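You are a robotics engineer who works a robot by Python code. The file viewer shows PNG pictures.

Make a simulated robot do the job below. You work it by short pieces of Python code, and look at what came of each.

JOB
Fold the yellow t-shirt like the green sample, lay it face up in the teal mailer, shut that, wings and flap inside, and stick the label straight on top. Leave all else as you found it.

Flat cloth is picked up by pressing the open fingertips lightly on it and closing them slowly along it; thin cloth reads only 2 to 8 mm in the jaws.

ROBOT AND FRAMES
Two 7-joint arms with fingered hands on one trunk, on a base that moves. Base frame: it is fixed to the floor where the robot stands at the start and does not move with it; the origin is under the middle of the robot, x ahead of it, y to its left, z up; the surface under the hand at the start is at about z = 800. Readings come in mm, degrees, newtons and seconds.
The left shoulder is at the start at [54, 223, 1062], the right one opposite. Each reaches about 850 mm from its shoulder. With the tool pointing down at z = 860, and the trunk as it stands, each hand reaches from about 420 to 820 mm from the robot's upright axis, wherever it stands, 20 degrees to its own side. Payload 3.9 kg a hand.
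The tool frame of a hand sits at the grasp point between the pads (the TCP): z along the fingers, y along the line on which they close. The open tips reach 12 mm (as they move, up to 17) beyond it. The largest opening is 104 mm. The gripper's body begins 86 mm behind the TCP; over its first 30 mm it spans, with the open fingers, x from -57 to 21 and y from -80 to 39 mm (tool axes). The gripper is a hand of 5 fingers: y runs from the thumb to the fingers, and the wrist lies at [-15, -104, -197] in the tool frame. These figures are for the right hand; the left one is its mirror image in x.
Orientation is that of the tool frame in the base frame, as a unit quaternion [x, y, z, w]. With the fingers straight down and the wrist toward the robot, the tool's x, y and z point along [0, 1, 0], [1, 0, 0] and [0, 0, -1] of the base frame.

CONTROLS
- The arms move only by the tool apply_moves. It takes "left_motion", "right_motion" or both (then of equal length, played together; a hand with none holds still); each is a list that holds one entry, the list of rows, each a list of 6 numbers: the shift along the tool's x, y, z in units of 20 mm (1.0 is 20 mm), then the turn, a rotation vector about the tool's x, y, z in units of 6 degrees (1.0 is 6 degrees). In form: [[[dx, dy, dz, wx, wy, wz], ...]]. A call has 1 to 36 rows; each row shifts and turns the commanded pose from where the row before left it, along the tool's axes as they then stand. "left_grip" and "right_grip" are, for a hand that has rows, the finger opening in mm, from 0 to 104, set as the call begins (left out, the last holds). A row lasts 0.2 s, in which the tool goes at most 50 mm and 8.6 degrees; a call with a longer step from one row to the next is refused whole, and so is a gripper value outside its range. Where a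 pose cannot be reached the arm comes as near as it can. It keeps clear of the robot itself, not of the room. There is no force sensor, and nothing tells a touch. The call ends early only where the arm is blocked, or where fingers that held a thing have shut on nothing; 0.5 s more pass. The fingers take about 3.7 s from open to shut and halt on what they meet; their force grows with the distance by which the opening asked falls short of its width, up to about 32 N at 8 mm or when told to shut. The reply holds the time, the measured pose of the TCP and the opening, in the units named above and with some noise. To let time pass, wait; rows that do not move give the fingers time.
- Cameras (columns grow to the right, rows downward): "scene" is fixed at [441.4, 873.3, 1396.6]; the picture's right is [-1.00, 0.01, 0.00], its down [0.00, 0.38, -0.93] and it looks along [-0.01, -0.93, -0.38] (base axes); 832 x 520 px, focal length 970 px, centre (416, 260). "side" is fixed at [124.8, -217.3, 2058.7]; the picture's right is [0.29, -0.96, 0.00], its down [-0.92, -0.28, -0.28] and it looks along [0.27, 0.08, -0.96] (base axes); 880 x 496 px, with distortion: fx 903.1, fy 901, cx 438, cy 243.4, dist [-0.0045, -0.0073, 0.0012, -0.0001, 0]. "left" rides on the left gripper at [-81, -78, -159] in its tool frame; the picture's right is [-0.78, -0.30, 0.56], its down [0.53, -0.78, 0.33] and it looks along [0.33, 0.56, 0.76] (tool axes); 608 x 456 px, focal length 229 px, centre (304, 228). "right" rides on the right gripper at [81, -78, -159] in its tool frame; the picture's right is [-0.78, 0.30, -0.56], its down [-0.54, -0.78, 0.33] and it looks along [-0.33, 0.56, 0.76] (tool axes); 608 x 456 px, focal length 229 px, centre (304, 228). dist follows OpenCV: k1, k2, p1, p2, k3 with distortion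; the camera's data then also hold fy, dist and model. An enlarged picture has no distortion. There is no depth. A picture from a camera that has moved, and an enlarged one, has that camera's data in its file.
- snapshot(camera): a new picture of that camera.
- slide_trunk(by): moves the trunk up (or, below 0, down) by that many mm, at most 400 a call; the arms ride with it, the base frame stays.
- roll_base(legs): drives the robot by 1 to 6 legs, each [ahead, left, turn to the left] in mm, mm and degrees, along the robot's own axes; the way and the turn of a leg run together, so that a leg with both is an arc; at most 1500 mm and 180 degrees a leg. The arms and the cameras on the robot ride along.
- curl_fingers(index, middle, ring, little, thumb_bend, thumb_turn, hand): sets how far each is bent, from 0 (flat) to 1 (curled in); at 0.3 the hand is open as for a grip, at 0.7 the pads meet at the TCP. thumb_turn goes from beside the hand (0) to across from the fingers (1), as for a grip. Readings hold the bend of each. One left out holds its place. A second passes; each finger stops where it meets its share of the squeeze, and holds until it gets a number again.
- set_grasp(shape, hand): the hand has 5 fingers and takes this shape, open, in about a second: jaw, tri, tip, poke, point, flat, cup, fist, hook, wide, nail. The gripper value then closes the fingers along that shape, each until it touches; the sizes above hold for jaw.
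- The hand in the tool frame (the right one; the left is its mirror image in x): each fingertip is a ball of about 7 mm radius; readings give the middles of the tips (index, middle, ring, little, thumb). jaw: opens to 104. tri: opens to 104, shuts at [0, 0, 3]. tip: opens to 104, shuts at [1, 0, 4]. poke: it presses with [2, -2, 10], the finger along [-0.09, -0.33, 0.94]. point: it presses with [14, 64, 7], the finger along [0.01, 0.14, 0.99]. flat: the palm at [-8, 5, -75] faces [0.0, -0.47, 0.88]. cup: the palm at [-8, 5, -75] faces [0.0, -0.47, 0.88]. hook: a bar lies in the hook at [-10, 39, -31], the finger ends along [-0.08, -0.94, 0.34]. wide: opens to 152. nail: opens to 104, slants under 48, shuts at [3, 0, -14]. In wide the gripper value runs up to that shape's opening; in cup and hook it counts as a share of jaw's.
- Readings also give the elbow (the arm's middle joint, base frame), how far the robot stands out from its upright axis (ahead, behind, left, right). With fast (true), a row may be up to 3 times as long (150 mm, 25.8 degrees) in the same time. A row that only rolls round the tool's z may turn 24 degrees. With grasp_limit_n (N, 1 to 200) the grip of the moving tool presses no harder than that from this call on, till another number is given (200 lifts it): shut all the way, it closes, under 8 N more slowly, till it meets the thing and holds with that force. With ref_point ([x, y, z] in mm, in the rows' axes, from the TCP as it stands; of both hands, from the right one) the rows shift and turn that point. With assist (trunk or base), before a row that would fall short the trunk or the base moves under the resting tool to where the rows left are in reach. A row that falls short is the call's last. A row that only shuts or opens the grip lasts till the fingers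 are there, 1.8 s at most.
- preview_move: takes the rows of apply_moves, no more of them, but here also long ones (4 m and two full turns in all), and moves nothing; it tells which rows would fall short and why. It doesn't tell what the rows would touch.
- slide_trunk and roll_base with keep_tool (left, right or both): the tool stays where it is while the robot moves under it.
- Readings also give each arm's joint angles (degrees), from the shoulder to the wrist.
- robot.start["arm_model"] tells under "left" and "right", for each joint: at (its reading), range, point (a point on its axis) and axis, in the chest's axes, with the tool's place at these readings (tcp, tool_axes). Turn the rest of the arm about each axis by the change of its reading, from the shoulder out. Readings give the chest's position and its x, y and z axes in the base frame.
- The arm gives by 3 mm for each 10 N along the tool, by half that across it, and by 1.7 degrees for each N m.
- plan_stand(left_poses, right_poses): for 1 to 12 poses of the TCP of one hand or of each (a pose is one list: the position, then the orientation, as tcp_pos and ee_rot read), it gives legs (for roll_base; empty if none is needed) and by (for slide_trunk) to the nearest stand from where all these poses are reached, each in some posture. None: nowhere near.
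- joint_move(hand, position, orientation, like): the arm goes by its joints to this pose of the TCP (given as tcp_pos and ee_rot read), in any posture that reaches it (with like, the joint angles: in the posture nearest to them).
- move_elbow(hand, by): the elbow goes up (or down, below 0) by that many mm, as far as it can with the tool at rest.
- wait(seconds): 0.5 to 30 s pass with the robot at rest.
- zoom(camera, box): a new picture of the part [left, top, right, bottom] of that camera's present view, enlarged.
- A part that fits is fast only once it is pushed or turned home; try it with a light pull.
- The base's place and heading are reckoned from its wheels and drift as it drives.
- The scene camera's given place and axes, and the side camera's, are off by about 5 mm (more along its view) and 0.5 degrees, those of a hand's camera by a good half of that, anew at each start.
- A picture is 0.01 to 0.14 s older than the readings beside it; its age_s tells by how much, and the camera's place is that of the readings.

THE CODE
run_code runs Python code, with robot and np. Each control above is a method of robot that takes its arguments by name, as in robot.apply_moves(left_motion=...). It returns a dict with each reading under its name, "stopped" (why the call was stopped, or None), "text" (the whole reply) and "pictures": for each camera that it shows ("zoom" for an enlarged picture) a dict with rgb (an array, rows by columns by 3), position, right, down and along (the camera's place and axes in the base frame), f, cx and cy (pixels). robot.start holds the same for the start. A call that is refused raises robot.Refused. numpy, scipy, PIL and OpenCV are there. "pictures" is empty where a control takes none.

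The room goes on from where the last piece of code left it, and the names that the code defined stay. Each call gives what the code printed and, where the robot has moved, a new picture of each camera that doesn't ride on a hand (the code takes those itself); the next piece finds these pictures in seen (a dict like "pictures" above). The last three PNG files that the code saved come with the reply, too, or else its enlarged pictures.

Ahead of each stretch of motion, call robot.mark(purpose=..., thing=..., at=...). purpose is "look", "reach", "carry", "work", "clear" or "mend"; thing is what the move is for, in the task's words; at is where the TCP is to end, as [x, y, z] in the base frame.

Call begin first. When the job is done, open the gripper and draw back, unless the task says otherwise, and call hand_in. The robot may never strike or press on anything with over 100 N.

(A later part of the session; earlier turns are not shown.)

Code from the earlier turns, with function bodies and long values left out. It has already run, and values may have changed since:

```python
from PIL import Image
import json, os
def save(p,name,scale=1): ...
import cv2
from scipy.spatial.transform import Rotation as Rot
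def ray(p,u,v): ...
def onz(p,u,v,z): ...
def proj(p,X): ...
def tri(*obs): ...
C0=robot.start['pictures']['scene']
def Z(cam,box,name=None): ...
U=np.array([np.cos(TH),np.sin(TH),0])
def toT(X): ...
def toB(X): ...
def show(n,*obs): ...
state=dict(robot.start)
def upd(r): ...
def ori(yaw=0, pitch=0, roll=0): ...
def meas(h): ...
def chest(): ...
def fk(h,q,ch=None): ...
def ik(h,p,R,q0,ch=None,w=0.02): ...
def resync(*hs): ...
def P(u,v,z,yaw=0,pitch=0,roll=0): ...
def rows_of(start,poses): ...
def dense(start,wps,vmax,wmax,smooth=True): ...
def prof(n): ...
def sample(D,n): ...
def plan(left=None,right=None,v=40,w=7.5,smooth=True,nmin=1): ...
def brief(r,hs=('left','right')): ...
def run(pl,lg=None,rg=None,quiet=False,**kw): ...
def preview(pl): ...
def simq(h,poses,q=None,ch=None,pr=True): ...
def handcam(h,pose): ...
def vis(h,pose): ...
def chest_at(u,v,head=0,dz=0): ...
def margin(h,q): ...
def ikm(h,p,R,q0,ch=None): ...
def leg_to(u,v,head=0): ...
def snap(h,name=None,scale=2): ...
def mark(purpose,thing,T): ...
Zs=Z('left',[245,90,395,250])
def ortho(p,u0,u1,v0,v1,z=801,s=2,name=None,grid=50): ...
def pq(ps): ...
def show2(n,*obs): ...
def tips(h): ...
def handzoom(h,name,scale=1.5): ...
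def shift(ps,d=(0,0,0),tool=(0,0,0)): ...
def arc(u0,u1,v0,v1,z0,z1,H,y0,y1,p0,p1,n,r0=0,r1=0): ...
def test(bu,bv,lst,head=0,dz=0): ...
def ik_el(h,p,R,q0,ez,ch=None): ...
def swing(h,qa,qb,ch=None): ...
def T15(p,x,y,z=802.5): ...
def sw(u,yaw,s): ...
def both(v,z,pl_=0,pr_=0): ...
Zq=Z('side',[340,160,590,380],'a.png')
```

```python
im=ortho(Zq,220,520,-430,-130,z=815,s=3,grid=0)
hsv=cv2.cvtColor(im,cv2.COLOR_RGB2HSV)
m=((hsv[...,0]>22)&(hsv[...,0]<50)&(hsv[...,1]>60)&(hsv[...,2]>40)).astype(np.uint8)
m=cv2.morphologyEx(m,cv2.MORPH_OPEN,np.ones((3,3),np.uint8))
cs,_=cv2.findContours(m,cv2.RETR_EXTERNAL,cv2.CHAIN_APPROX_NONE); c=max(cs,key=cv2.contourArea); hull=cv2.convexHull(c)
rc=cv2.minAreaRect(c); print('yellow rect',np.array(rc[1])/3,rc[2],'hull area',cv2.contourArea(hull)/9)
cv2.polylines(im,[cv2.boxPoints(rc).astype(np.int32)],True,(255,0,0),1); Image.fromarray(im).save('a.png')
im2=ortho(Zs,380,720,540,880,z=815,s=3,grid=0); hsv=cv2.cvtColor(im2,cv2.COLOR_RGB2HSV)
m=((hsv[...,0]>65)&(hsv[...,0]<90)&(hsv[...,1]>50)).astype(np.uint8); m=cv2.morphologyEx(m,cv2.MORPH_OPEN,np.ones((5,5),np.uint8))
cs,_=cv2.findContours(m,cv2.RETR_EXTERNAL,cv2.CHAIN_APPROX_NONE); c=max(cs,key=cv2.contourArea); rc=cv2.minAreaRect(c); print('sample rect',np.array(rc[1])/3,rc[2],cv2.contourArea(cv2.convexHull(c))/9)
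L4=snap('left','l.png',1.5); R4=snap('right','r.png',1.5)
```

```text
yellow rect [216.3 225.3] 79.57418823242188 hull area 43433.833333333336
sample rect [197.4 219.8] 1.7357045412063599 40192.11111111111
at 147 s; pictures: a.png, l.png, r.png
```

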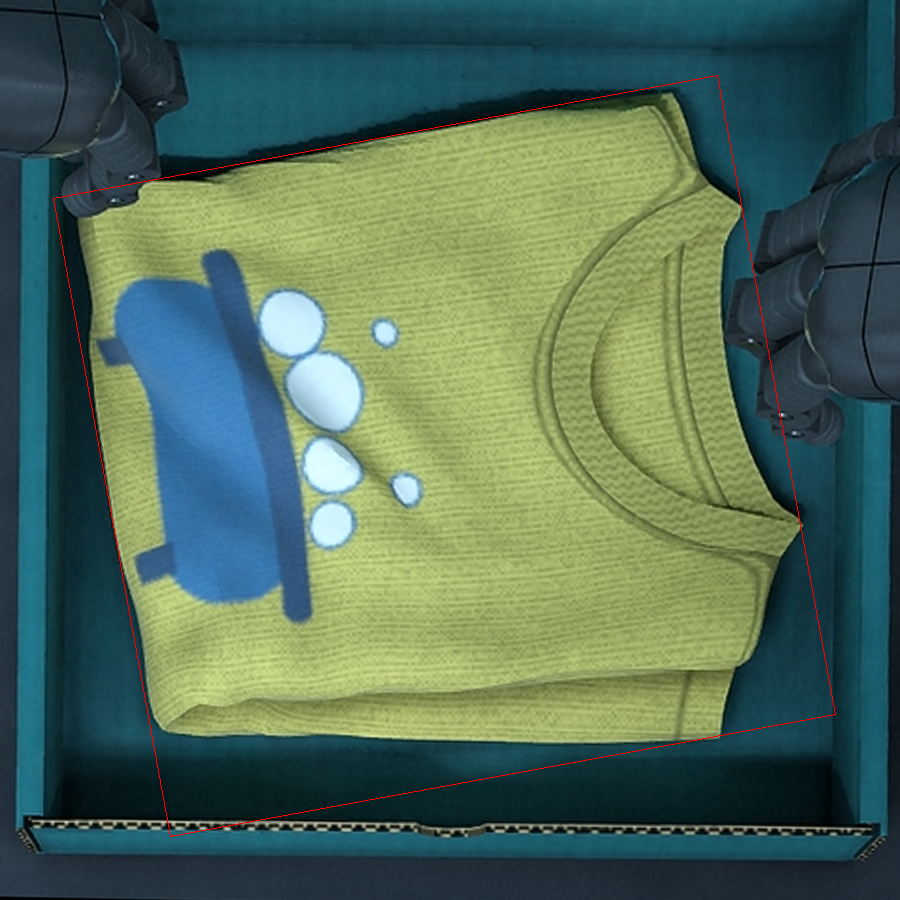

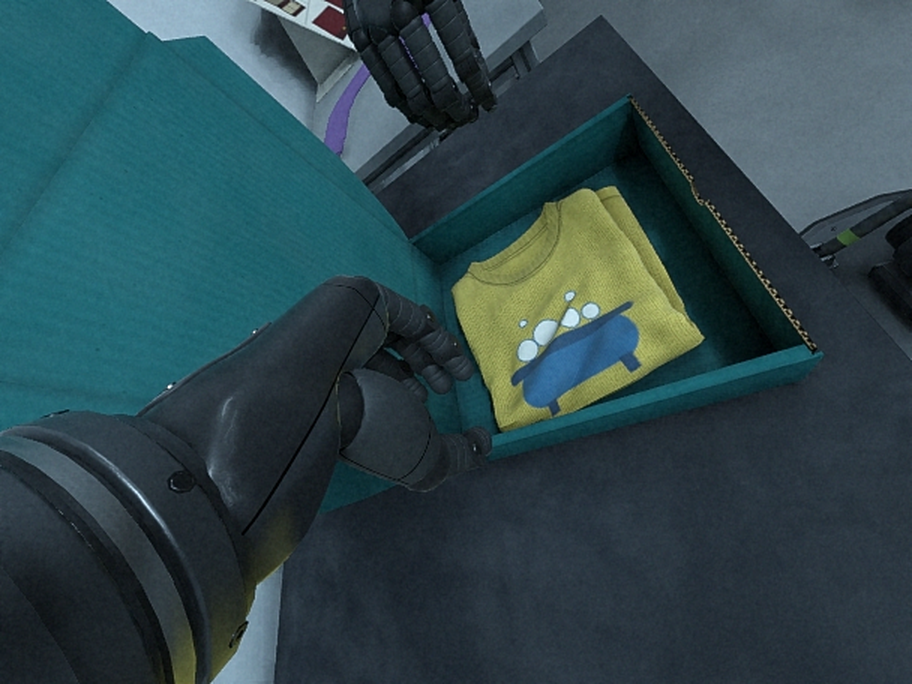

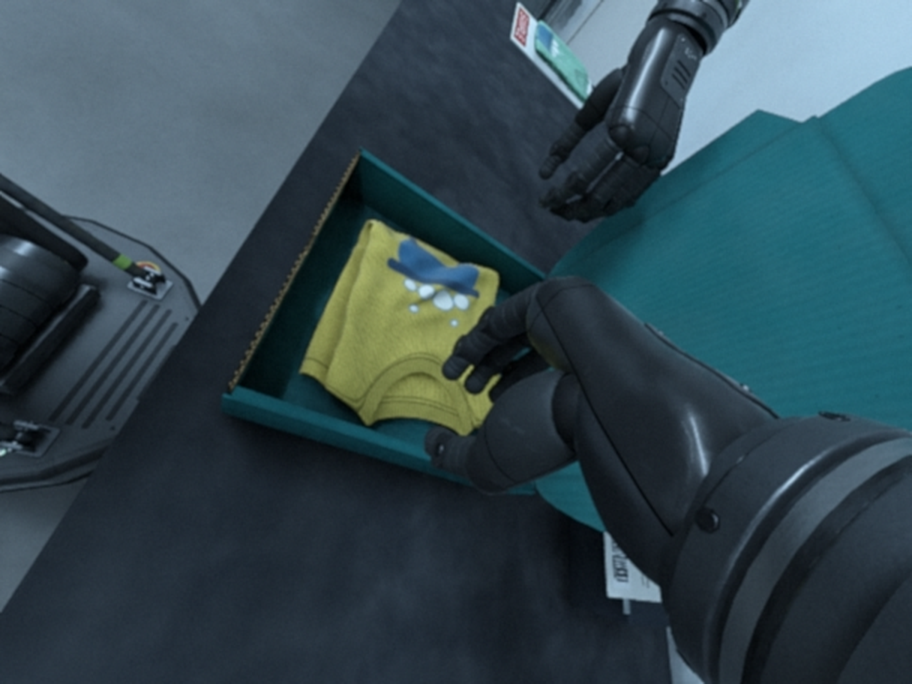

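```python
fs=sorted(os.listdir('pics'),key=lambda f:os.path.getmtime('pics/'+f)); print(len(fs),fs[:40])
```

```text
418 ['001_scene.png', '090_zoom.json', '196_zoom.json', '015_scene.json', '178_side.png', '065_left.png', '032_left.json', '101_zoom.json', '007_zoom.json', '178_side.json', '019_side.png', '054_scene.json', '172_left.json', '070_zoom.json', '002_left.png', '185_scene.json', '221_zoom.json', '022_scene.json', '148_right.json', '119_side.png', '104_zoom.png', '189_scene.png', '142_zoom.png', '109_scene.png', '137_right.json', '004_zoom.png', '188_right.png', '063_side.json', '215_left.png', '063_scene.png', '079_left.json', '068_side.png', '219_zoom.png', '095_right.png', '068_side.json', '193_left.png', '019_scene.json', '101_zoom.png', '108_zoom.json', '169_side.json']
at 147 s; pictures: none, as the robot has not moved
```

```python
fs=sorted(f for f in os.listdir('pics') if f.endswith('scene.png')); print(fs[:12]); print(open('pics/'+fs[3].replace('png','json')).read()[:400])
def plane_img(p,O,A,B,a0,a1,b0,b1,s=4,grid=20):
    aa,bb=np.meshgrid(np.arange(a0,a1,1/s),np.arange(b0,b1,1/s)); X=O+aa[...,None]*A+bb[...,None]*B-p['position']
    d=X@p['along']; mx=(p['cx']+p['f']*(X@p['right'])/d-.5).astype(np.float32); my=(p['cy']+p.get('fy',p['f'])*(X@p['down'])/d-.5).astype(np.float32)
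    im=cv2.remap(np.ascontiguousarray(p['rgb']),mx,my,cv2.INTER_CUBIC); im=(255*(im/255.)**0.7).astype(np.uint8); ov=im.copy()
    for a in range(int(np.ceil(a0/grid))*grid,int(a1),grid):
        x=int((a-a0)*s); cv2.line(ov,(x,0),(x,im.shape[0]),(255,80,80),1)
        for I in(im,ov): cv2.putText(I,str(a),(x+2,12),0,.4,(255,255,0),1)
    for b in range(int(np.ceil(b0/grid))*grid,int(b1),grid):
        y=int((b-b0)*s); cv2.line(ov,(0,y),(im.shape[1],y),(255,80,80),1)
        for I in(im,ov): cv2.putText(I,str(b),(2,y-2),0,.4,(255,255,0),1)
    return cv2.addWeighted(im,.7,ov,.3,0)
ims=[np.array(Image.open('pics/'+f).convert('RGB')) for f in fs[:16]]
Image.fromarray(np.vstack([np.hstack([cv2.resize(i,(277,173)) for i in ims[k*4:k*4+4]]) for k in range(4)])).save('a.png')
```

```text
['000_scene.png', '001_scene.png', '015_scene.png', '019_scene.png', '022_scene.png', '027_scene.png', '030_scene.png', '034_scene.png', '039_scene.png', '044_scene.png', '049_scene.png', '054_scene.png']
{"position": [441.4, 873.3, 1396.6], "right": [-0.9999, 0.0105, 0.0], "down": [0.004, 0.3773, -0.9261], "along": [-0.0097, -0.926, -0.3774], "f": 970.3, "cx": 416.0, "cy": 260.0, "age_s": 0.095}
at 147 s; pictures: a.png
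```

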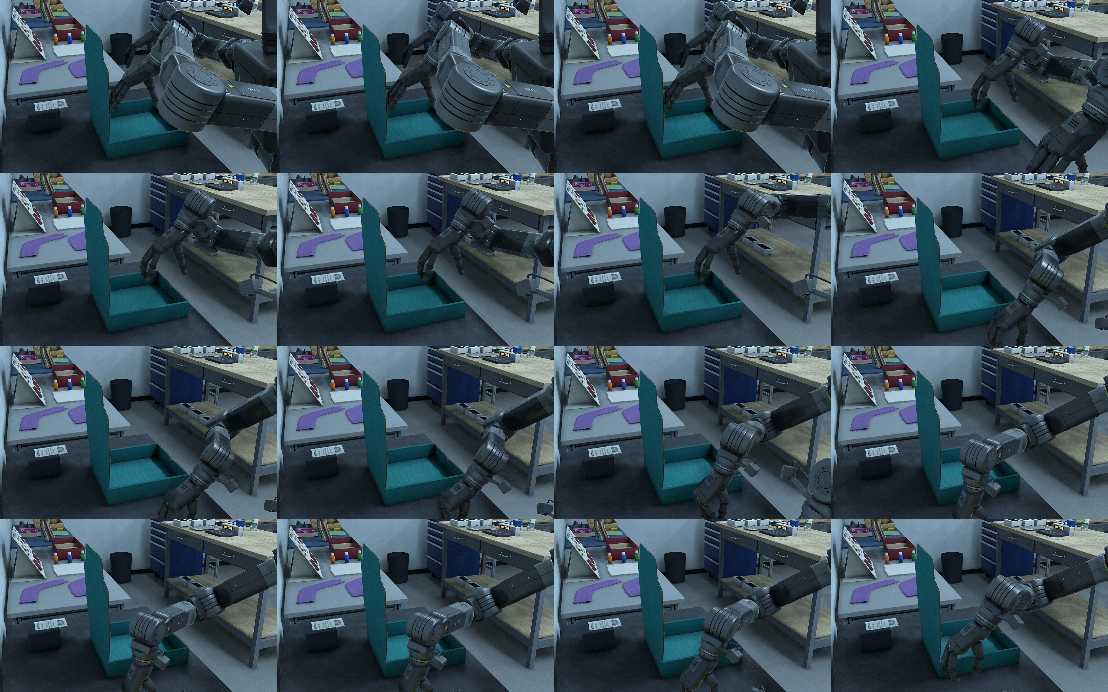

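```python
def camimg(k): 
    p=dict(C0); p['rgb']=ims[k]; return p
pa=np.array([346.3,11.0,994.3]); Ra=Rot.from_quat([0.592,0.806,-0.002,-0.002]).as_matrix()
pb,Rb=P(479.4,51.3,931,0,0)
A=plane_img(camimg(3),pa,Ra[:,1],Ra[:,2],-170,90,-260,30,s=2.6); B=plane_img(camimg(15),pb,Rb[:,1],Rb[:,2],-170,90,-260,30,s=2.6)
Image.fromarray(np.hstack([A,B])).save('a.png')
```

```text
at 147 s; pictures: a.png
```

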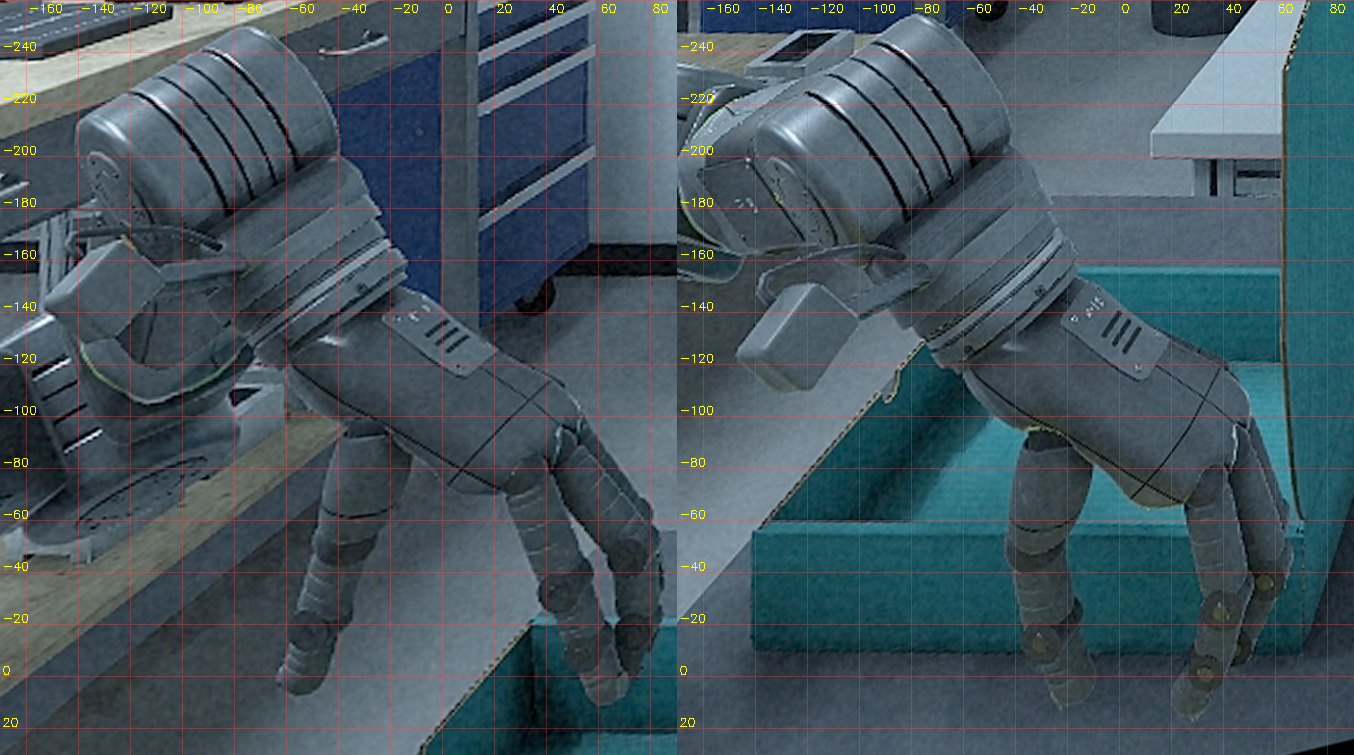

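```python
print('hem corner',T15(R4,300,373,807),T15(L4,616,186,807)); show('hem',(R4,300/1.5,373/1.5),(L4,616/1.5,186/1.5))
show('shoulder near',(R4,324/1.5,386/1.5),(L4,585/1.5,188/1.5)); show('collar tip',(R4,367/1.5,425/1.5),(L4,546/1.5,203/1.5))
show('fold near',(R4,370/1.5,220/1.5),(L4,704/1.5,339/1.5))
show('FL',(R4,362/1.5,148/1.5),(L4,822/1.5,352/1.5)); show('FR',(R4,221/1.5,396/1.5),(L4,629/1.5,94/1.5)); show('BR',(R4,535/1.5,492/1.5),(L4,409/1.5,241/1.5))
Zw1=Z('right',[400,20,608,190]); save(Zw1,'r.png',2); Zw2=Z('left',[40,0,300,190]); save(Zw2,'l.png',2)
Zw3=Z('side',[295,45,625,200],'a.png')
```

```text
hem corner [ 263.6 -371.   807. ] [ 258.6 -375.   807. ]
hem B [ 364.3 -271.7  810.8] T [ 261.2 -371.8  810.8] [2.1, 2.1]
shoulder near B [ 389.2 -271.9  822.6] T [ 284.8 -379.8  822.6] [0.9, 0.9]
collar tip B [ 437.1 -275.5  816.9] T [ 329.2 -398.2  816.9] [2.4, 2.4]
fold near B [309.6 -92.2 821. ] T [ 265.3 -184.3  821. ] [1.4, 1.4]
FL B [259.8 -63.6 862. ] T [ 227.  -141.5  862. ] [1.5, 1.5]
FR B [ 340.1 -329.5  859.5] T [ 220.2 -419.2  859.5] [1.2, 1.2]
BR B [ 599.9 -246.9  862.7] T [ 492.7 -421.9  862.7] [2.0, 2.0]
at 147 s; pictures: r.png, l.png, a.png
```

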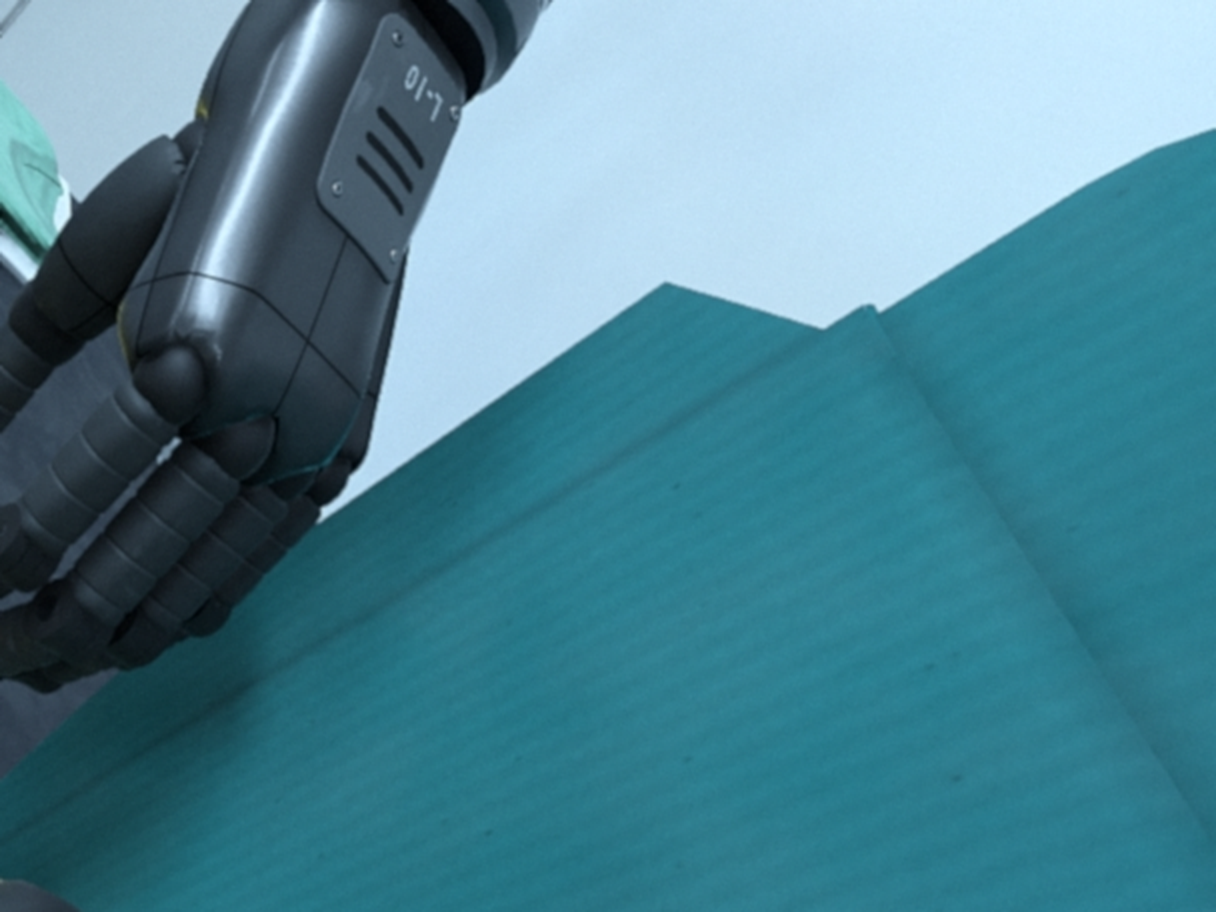

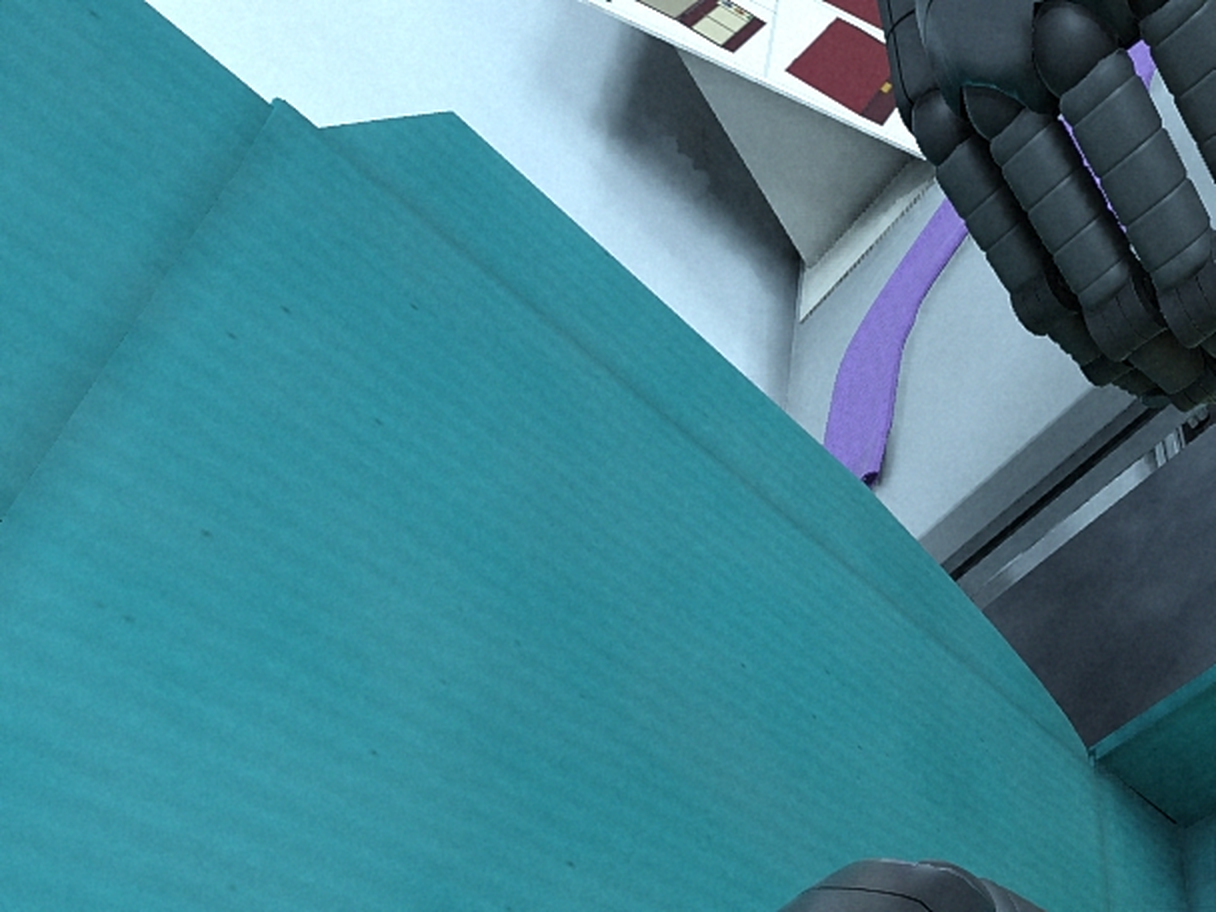

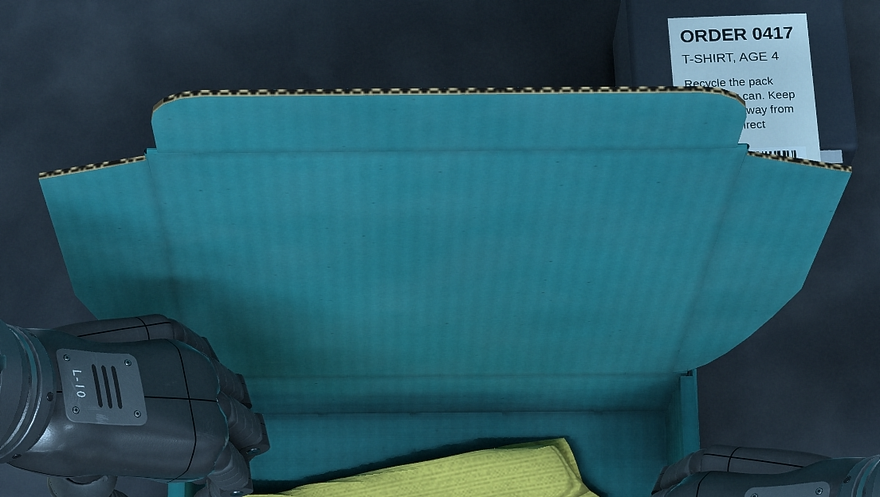

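```python
mark('reach','yellow t-shirt',[291,-340,821])
pl=plan(right=[P(305,-365,925,30,4),P(291,-340,880,0,8),P(291,-340,821,0,8)],v=20)
preview(pl)
r=run(pl,rg=66); print(toT(tips('right')))
L4=snap('left'); Z1=Z('left',[330,70,530,240]); save(Z1,'l.png',2); handzoom('right','r.png',1.5);
```

```text
every row is in reach
right fingertips at the last pose, as now bent (base frame): [[402.0, -219.0, 820.0], [407.0, -236.0, 821.0], [411.0, -251.0, 824.0], [417.0, -266.0, 836.0], [363.0, -239.0, 815.0]]
t 150.4 stopped: None
  right T [ 291.4 -339.2  821.1] err [0.4 0.8 0.1] 0.3deg open 65.0 q [ 62.  29. -95. 116.  12. -84.  92.] elbow [ 130. -653. 1044.]
[[ 331.3 -333.1  822.8]
 [ 331.8 -350.2  823.1]
 [ 331.1 -366.   826.6]
 [ 330.4 -381.8  839.1]
 [ 251.2 -339.3  813. ]]
at 150 s; pictures: scene, side, l.png, r.png
```

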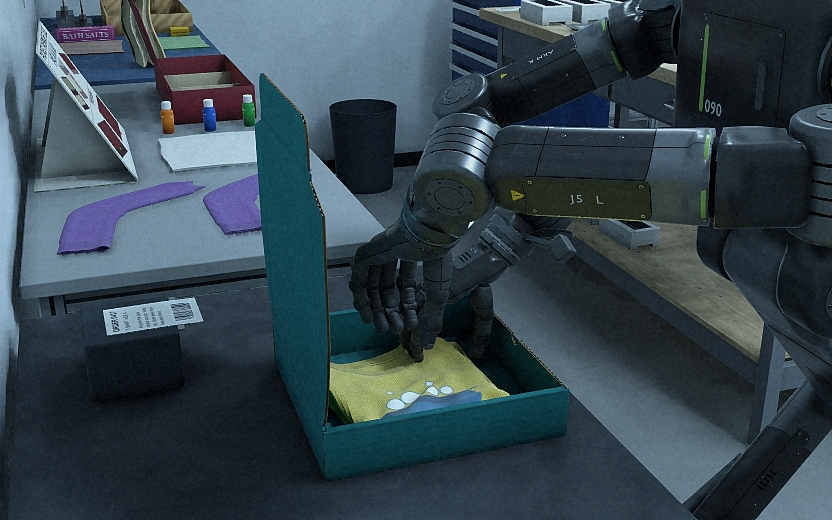

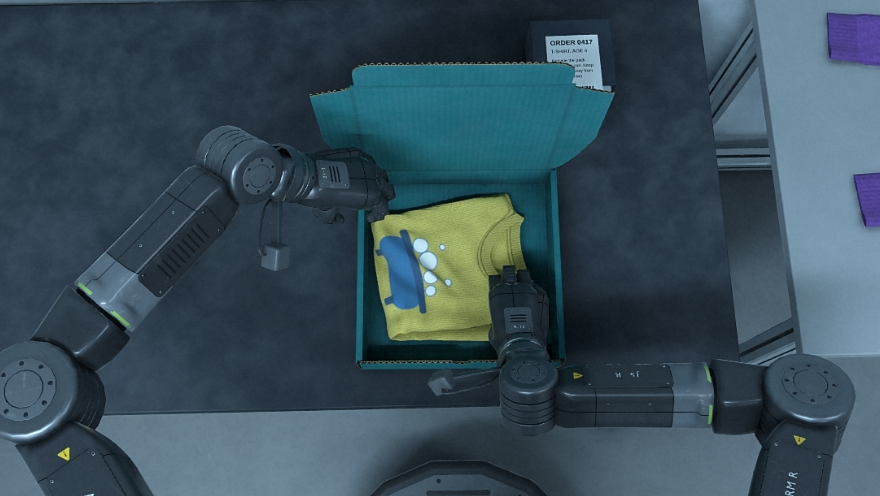

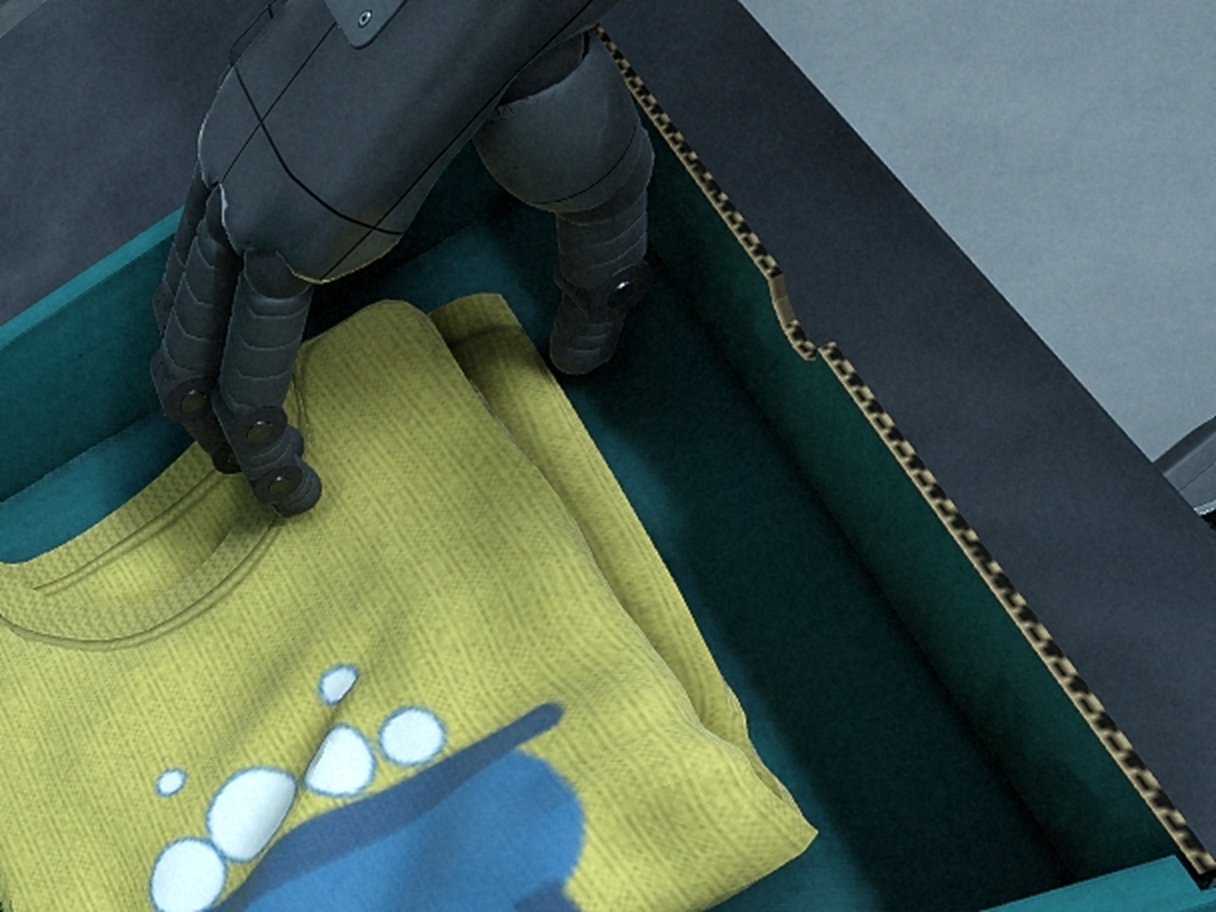

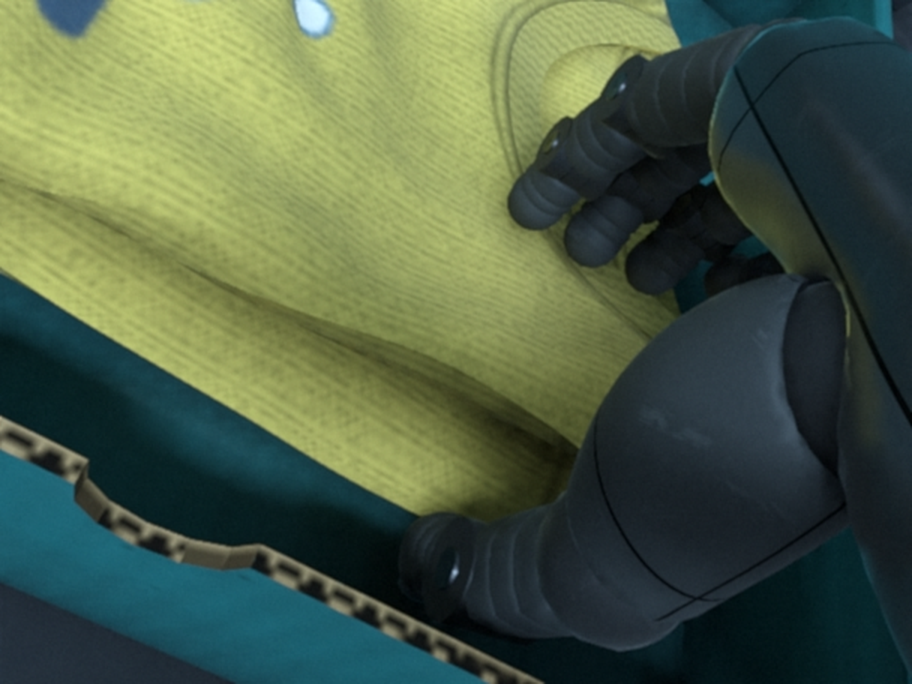

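```python
mark('work','yellow t-shirt',[301,-340,818])
pl={'right':[P(291+10*min(1,(i+1)/5),-340,819.5-2*min(1,(i+1)/5),0,8) for i in range(6)]}
r=run(pl,rg=38); print(toT(tips('right')))
Z1=Z('left',[330,70,530,240]); save(Z1,'l.png',2); handzoom('right','r.png',1.5);
```

```text
t 152.0 stopped: None
  right T [ 302.1 -339.1  818.1] err [1.1 0.9 0.6] 0.3deg open 20.3 q [ 62.  29. -94. 113.  13. -83.  92.] elbow [ 132. -652. 1044.]
[[ 317.1 -333.5  817.1]
 [ 319.2 -350.5  817.5]
 [ 315.1 -366.9  820.4]
 [ 315.3 -382.1  831.7]
 [ 290.6 -339.3  814.7]]
at 152 s; pictures: scene, side, l.png, r.png
```

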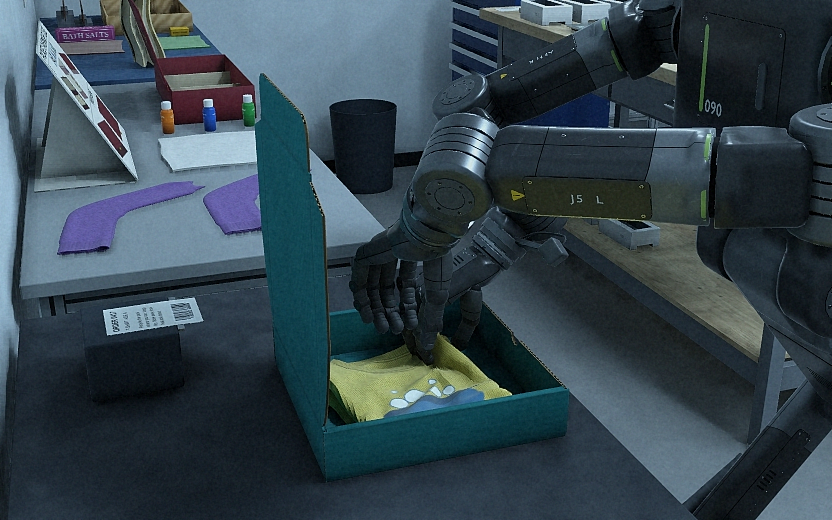

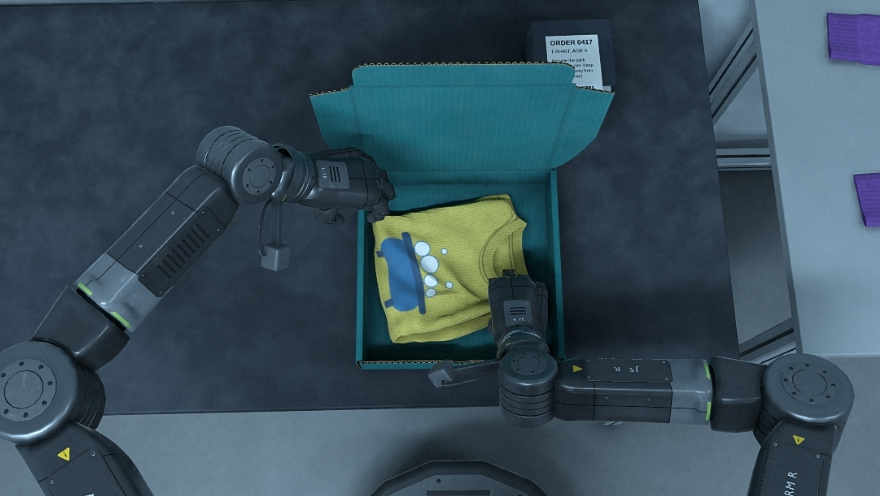

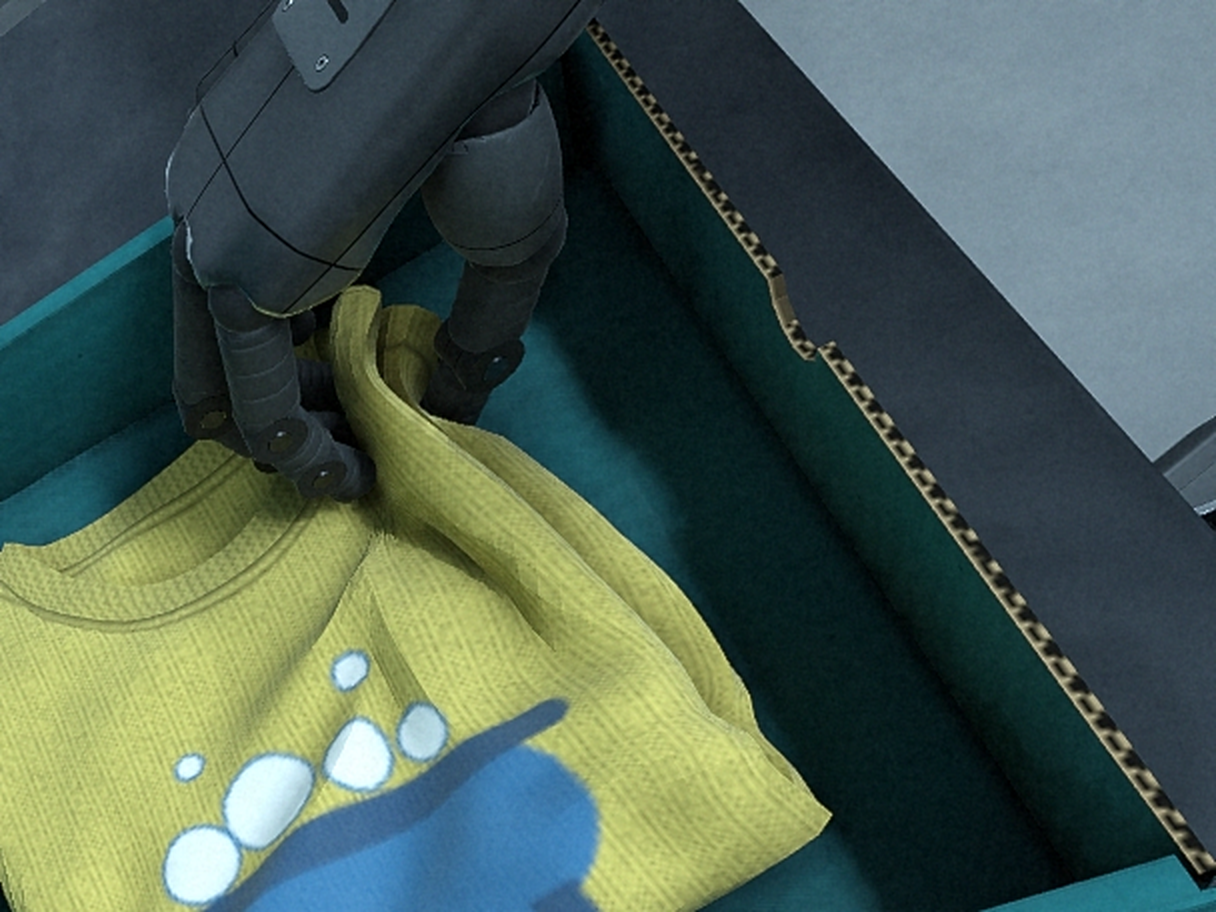

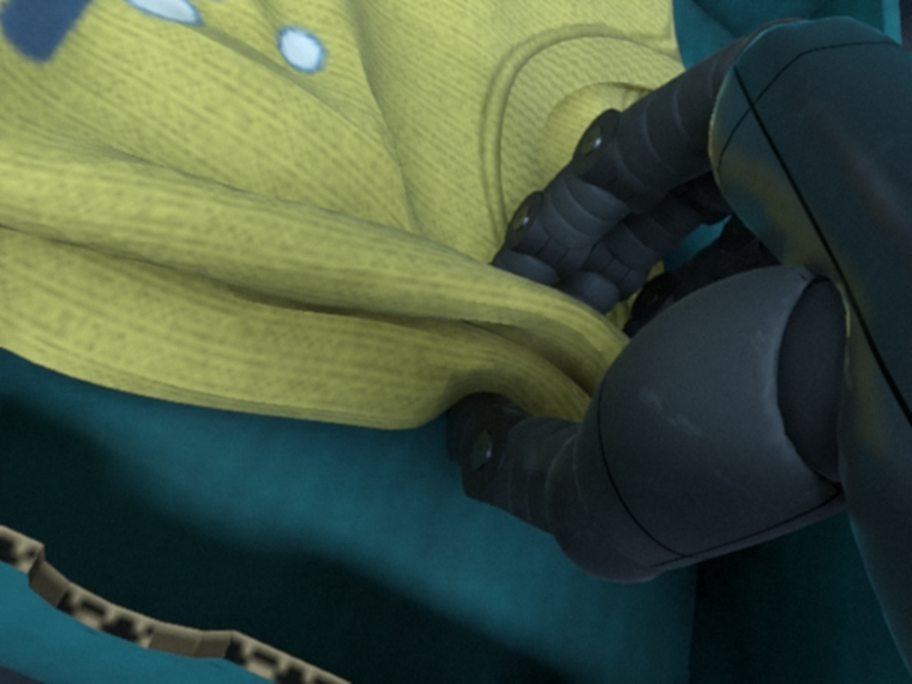

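```python
mark('clear','yellow t-shirt',[310,-380,930])
pl={'right':[P(301,-340,z,0,8) for z in(818,819,821,825,833)]}
pl['right']+=[P(301+9*t,-340-40*t*t,833+97*t,0+10*t,8) for t in np.cumsum(prof(6))/prof(6).sum()]
r=run(pl,rg=46)
Z1=Z('left',[280,70,530,300]); save(Z1,'l.png',2)
Zq=Z('side',[340,160,590,380],'a.png'); Z3=Z('scene',[300,290,580,450],'c.png')
```

```text
t 155.8 stopped: None
  right T [ 310.2 -379.2  930.2] err [0.2 0.8 0.2] 0.3deg open 46.3 q [ 74.  42. -87. 125.  30. -78.  77.] elbow [ 120. -713. 1116.]
at 156 s; pictures: scene, side, l.png, a.png, c.png
```

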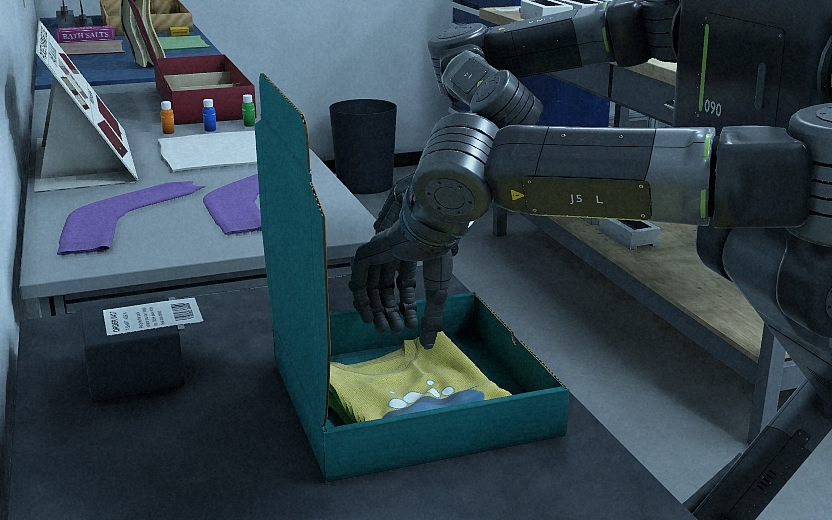

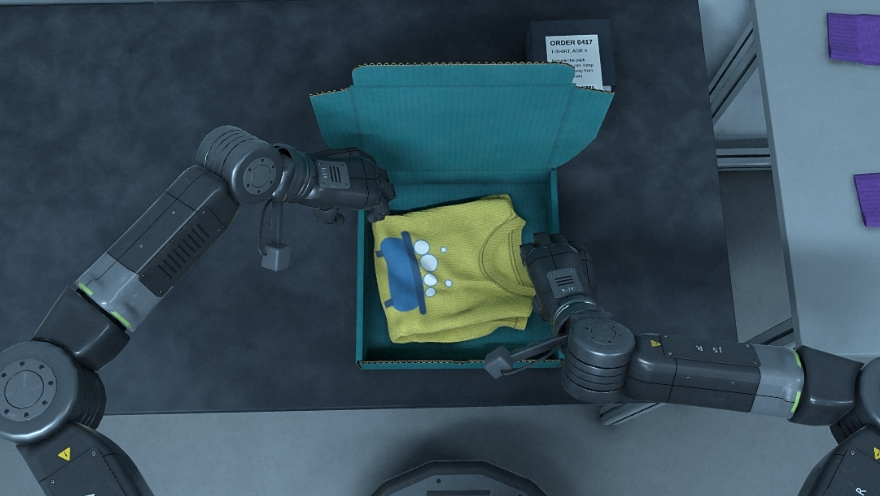

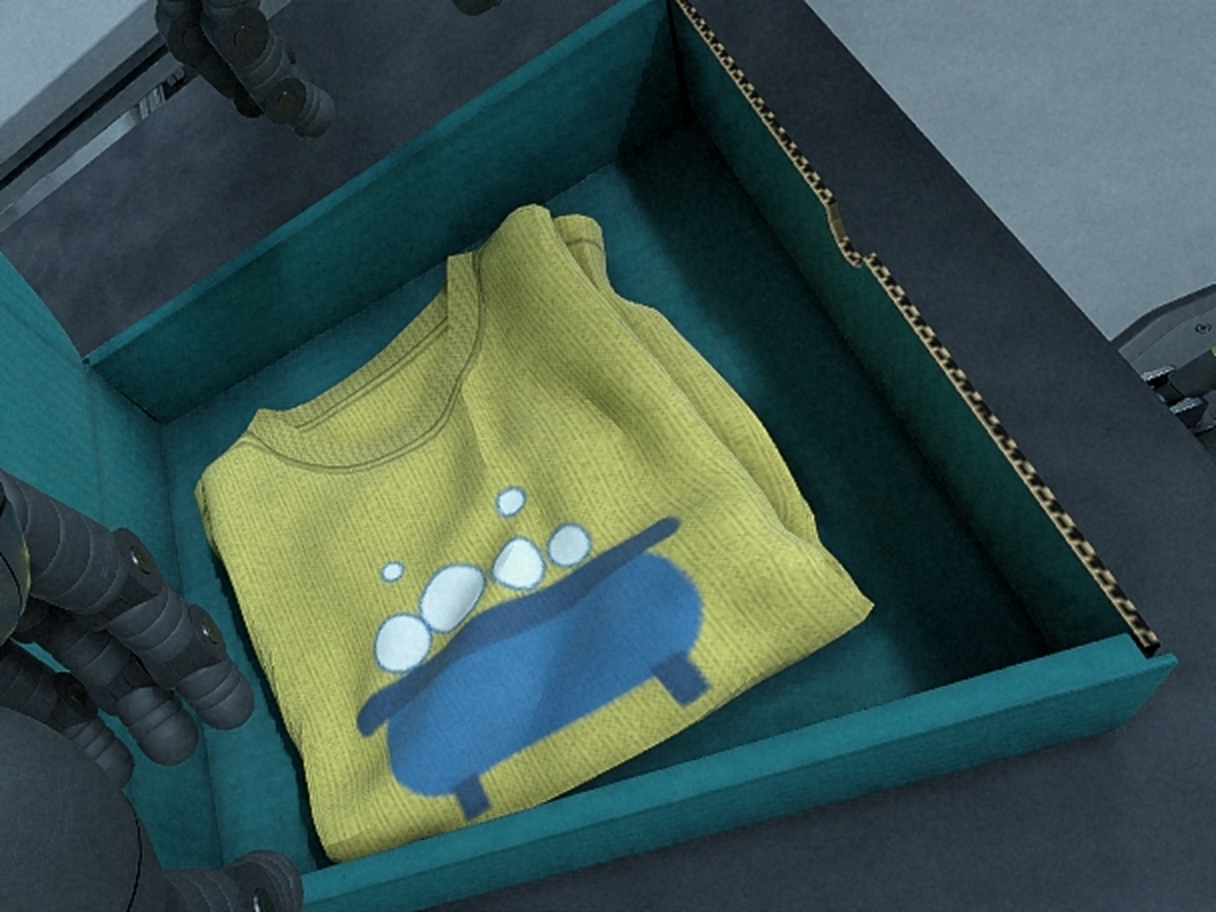

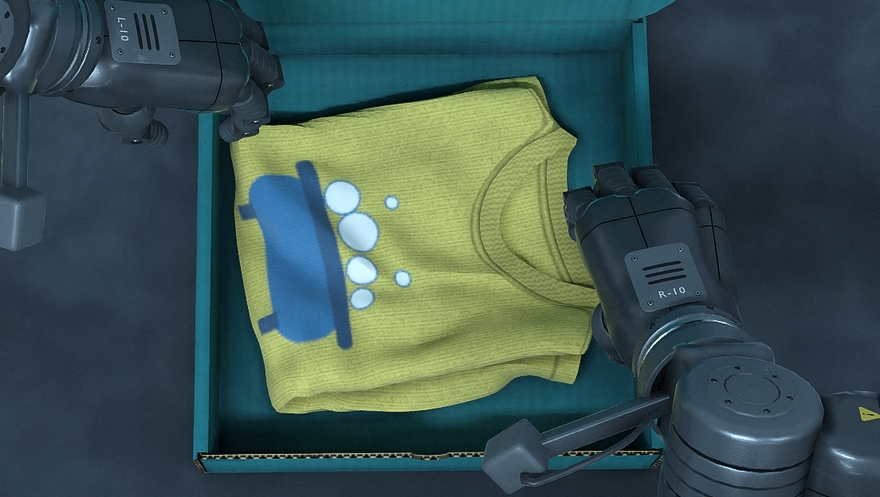

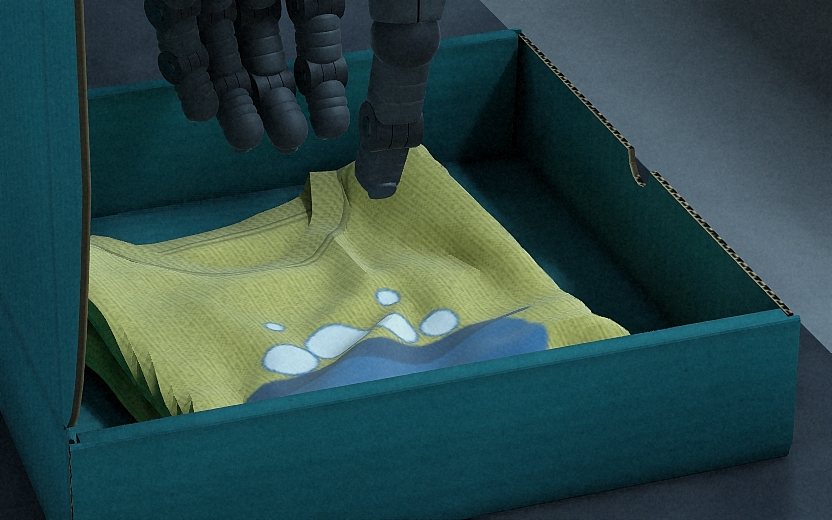

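```python
show('near shoulder',(Z1,533/2,205/2),(Z3,420,145),(Zq,585,352))
show('bubble',(Z1,519/2,562/2),(Z3,398,326),(Zq,362,270)); show('small bubble',(Z1,392/2,571/2),(Z3,274,327),(Zq,391,203))
show('far shoulder',(Z1,212/2,466/2),(Zq,533,88))
im=ortho(Zq,220,520,-430,-130,z=818,s=3,grid=0); hsv=cv2.cvtColor(im,cv2.COLOR_RGB2HSV)
m=((hsv[...,0]>22)&(hsv[...,0]<50)&(hsv[...,1]>60)&(hsv[...,2]>40)).astype(np.uint8); m=cv2.morphologyEx(m,cv2.MORPH_OPEN,np.ones((3,3),np.uint8))
cs,_=cv2.findContours(m,cv2.RETR_EXTERNAL,cv2.CHAIN_APPROX_NONE); c=max(cs,key=cv2.contourArea); print(np.array(cv2.minAreaRect(c)[1])/3)
# lid: intersect hand-camera rays with side-camera rays
show('wingL corner',(Zw1,667/2,282/2),(Zw3,39,177)); show('wingL root',(Zw1,824/2,329/2),(Zw3,146,159)); show('lid TL',(Zw1,868/2,305/2),(Zw3,148,148))
show('wingR corner',(Zw2,453/2,111/2),(Zw3,852,170)); show('wingR root',(Zw2,319/2,128/2),(Zw3,748,155)); show('lid TR',(Zw2,277/2,98/2),(Zw3,746,144)); show('hinge R',(Zw2,1090/2,756/2),(Zw3,684,371))
def onplane(p,x,y,n,c):
    o,d=ray(p,x,y); return toT(o+d*(c-o@n)/(d@n))
for u in(492,496,500):
    print(u,onplane(Zw1,667/2,282/2,U,u),onplane(Zw1,824/2,329/2,U,u),onplane(Zw1,868/2,305/2,U,u),'|',onplane(Zw2,453/2,111/2,U,u),onplane(Zw2,319/2,128/2,U,u),onplane(Zw2,277/2,98/2,U,u),onplane(Zw2,1090/2,756/2,U,u))
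```

```text
near shoulder B [ 397.4 -264.3  836.2] T [ 295.  -375.2  836.2] [6.8, 3.6, 7.1]
bubble B [ 409.2 -119.6  826.7] T [ 351.4 -241.4  826.7] [8.1, 1.9, 7.2]
small bubble B [ 457.8 -124.8  823. ] T [ 395.9 -261.5  823. ] [8.1, 1.6, 7.0]
far shoulder B [ 551.7 -190.7  826.7] T [ 464.5 -353.5  826.7] [11.6, 11.6]
[202.3 224.8]
wingL corner B [ 514.    59.7 1106.6] T [ 506.9 -103.8 1106.6] [3.8, 3.8]
wingL root B [ 528.7   14.1 1123.9] T [ 506.6 -151.8 1123.9] [3.4, 3.4]
lid TL B [ 529.9   13.4 1131.1] T [ 507.6 -152.8 1131.1] [4.2, 4.2]
wingR corner B [ 617.8 -282.2 1106.1] T [ 498.7 -461.1 1106.1] [8.7, 8.7]
wingR root B [ 603.9 -236.8 1123.3] T [ 499.7 -413.6 1123.3] [7.5, 7.5]
lid TR B [ 604.2 -235.1 1130.8] T [ 500.5 -412.  1130.8] [8.2, 8.2]
hinge R B [ 604.4 -239.8  863.9] T [ 499.2 -416.6  863.9] [9.1, 9.1]
492 [ 492.  -118.6 1106.2] [ 492.  -164.5 1122.8] [ 492.  -165.4 1129.3] | [ 492.  -466.1 1103.3] [ 492.  -414.4 1120.9] [ 492.  -412.8 1128.1] [ 492.  -420.9  859.5]
496 [ 496.  -113.  1105.9] [ 496.  -159.6 1122.8] [ 496.  -160.5 1129.5] | [ 496.  -474.3 1102.9] [ 496.  -421.5 1120.9] [ 496.  -419.9 1128.3] [ 496.  -428.2  853.9]
500 [ 500.  -107.4 1105.7] [ 500.  -154.7 1122.9] [ 500.  -155.7 1129.6] | [ 500.  -482.5 1102.6] [ 500.  -428.6 1121. ] [ 500.  -427.  1128.5] [ 500.  -435.5  848.3]
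at 156 s; pictures: none, as the robot has not moved
```

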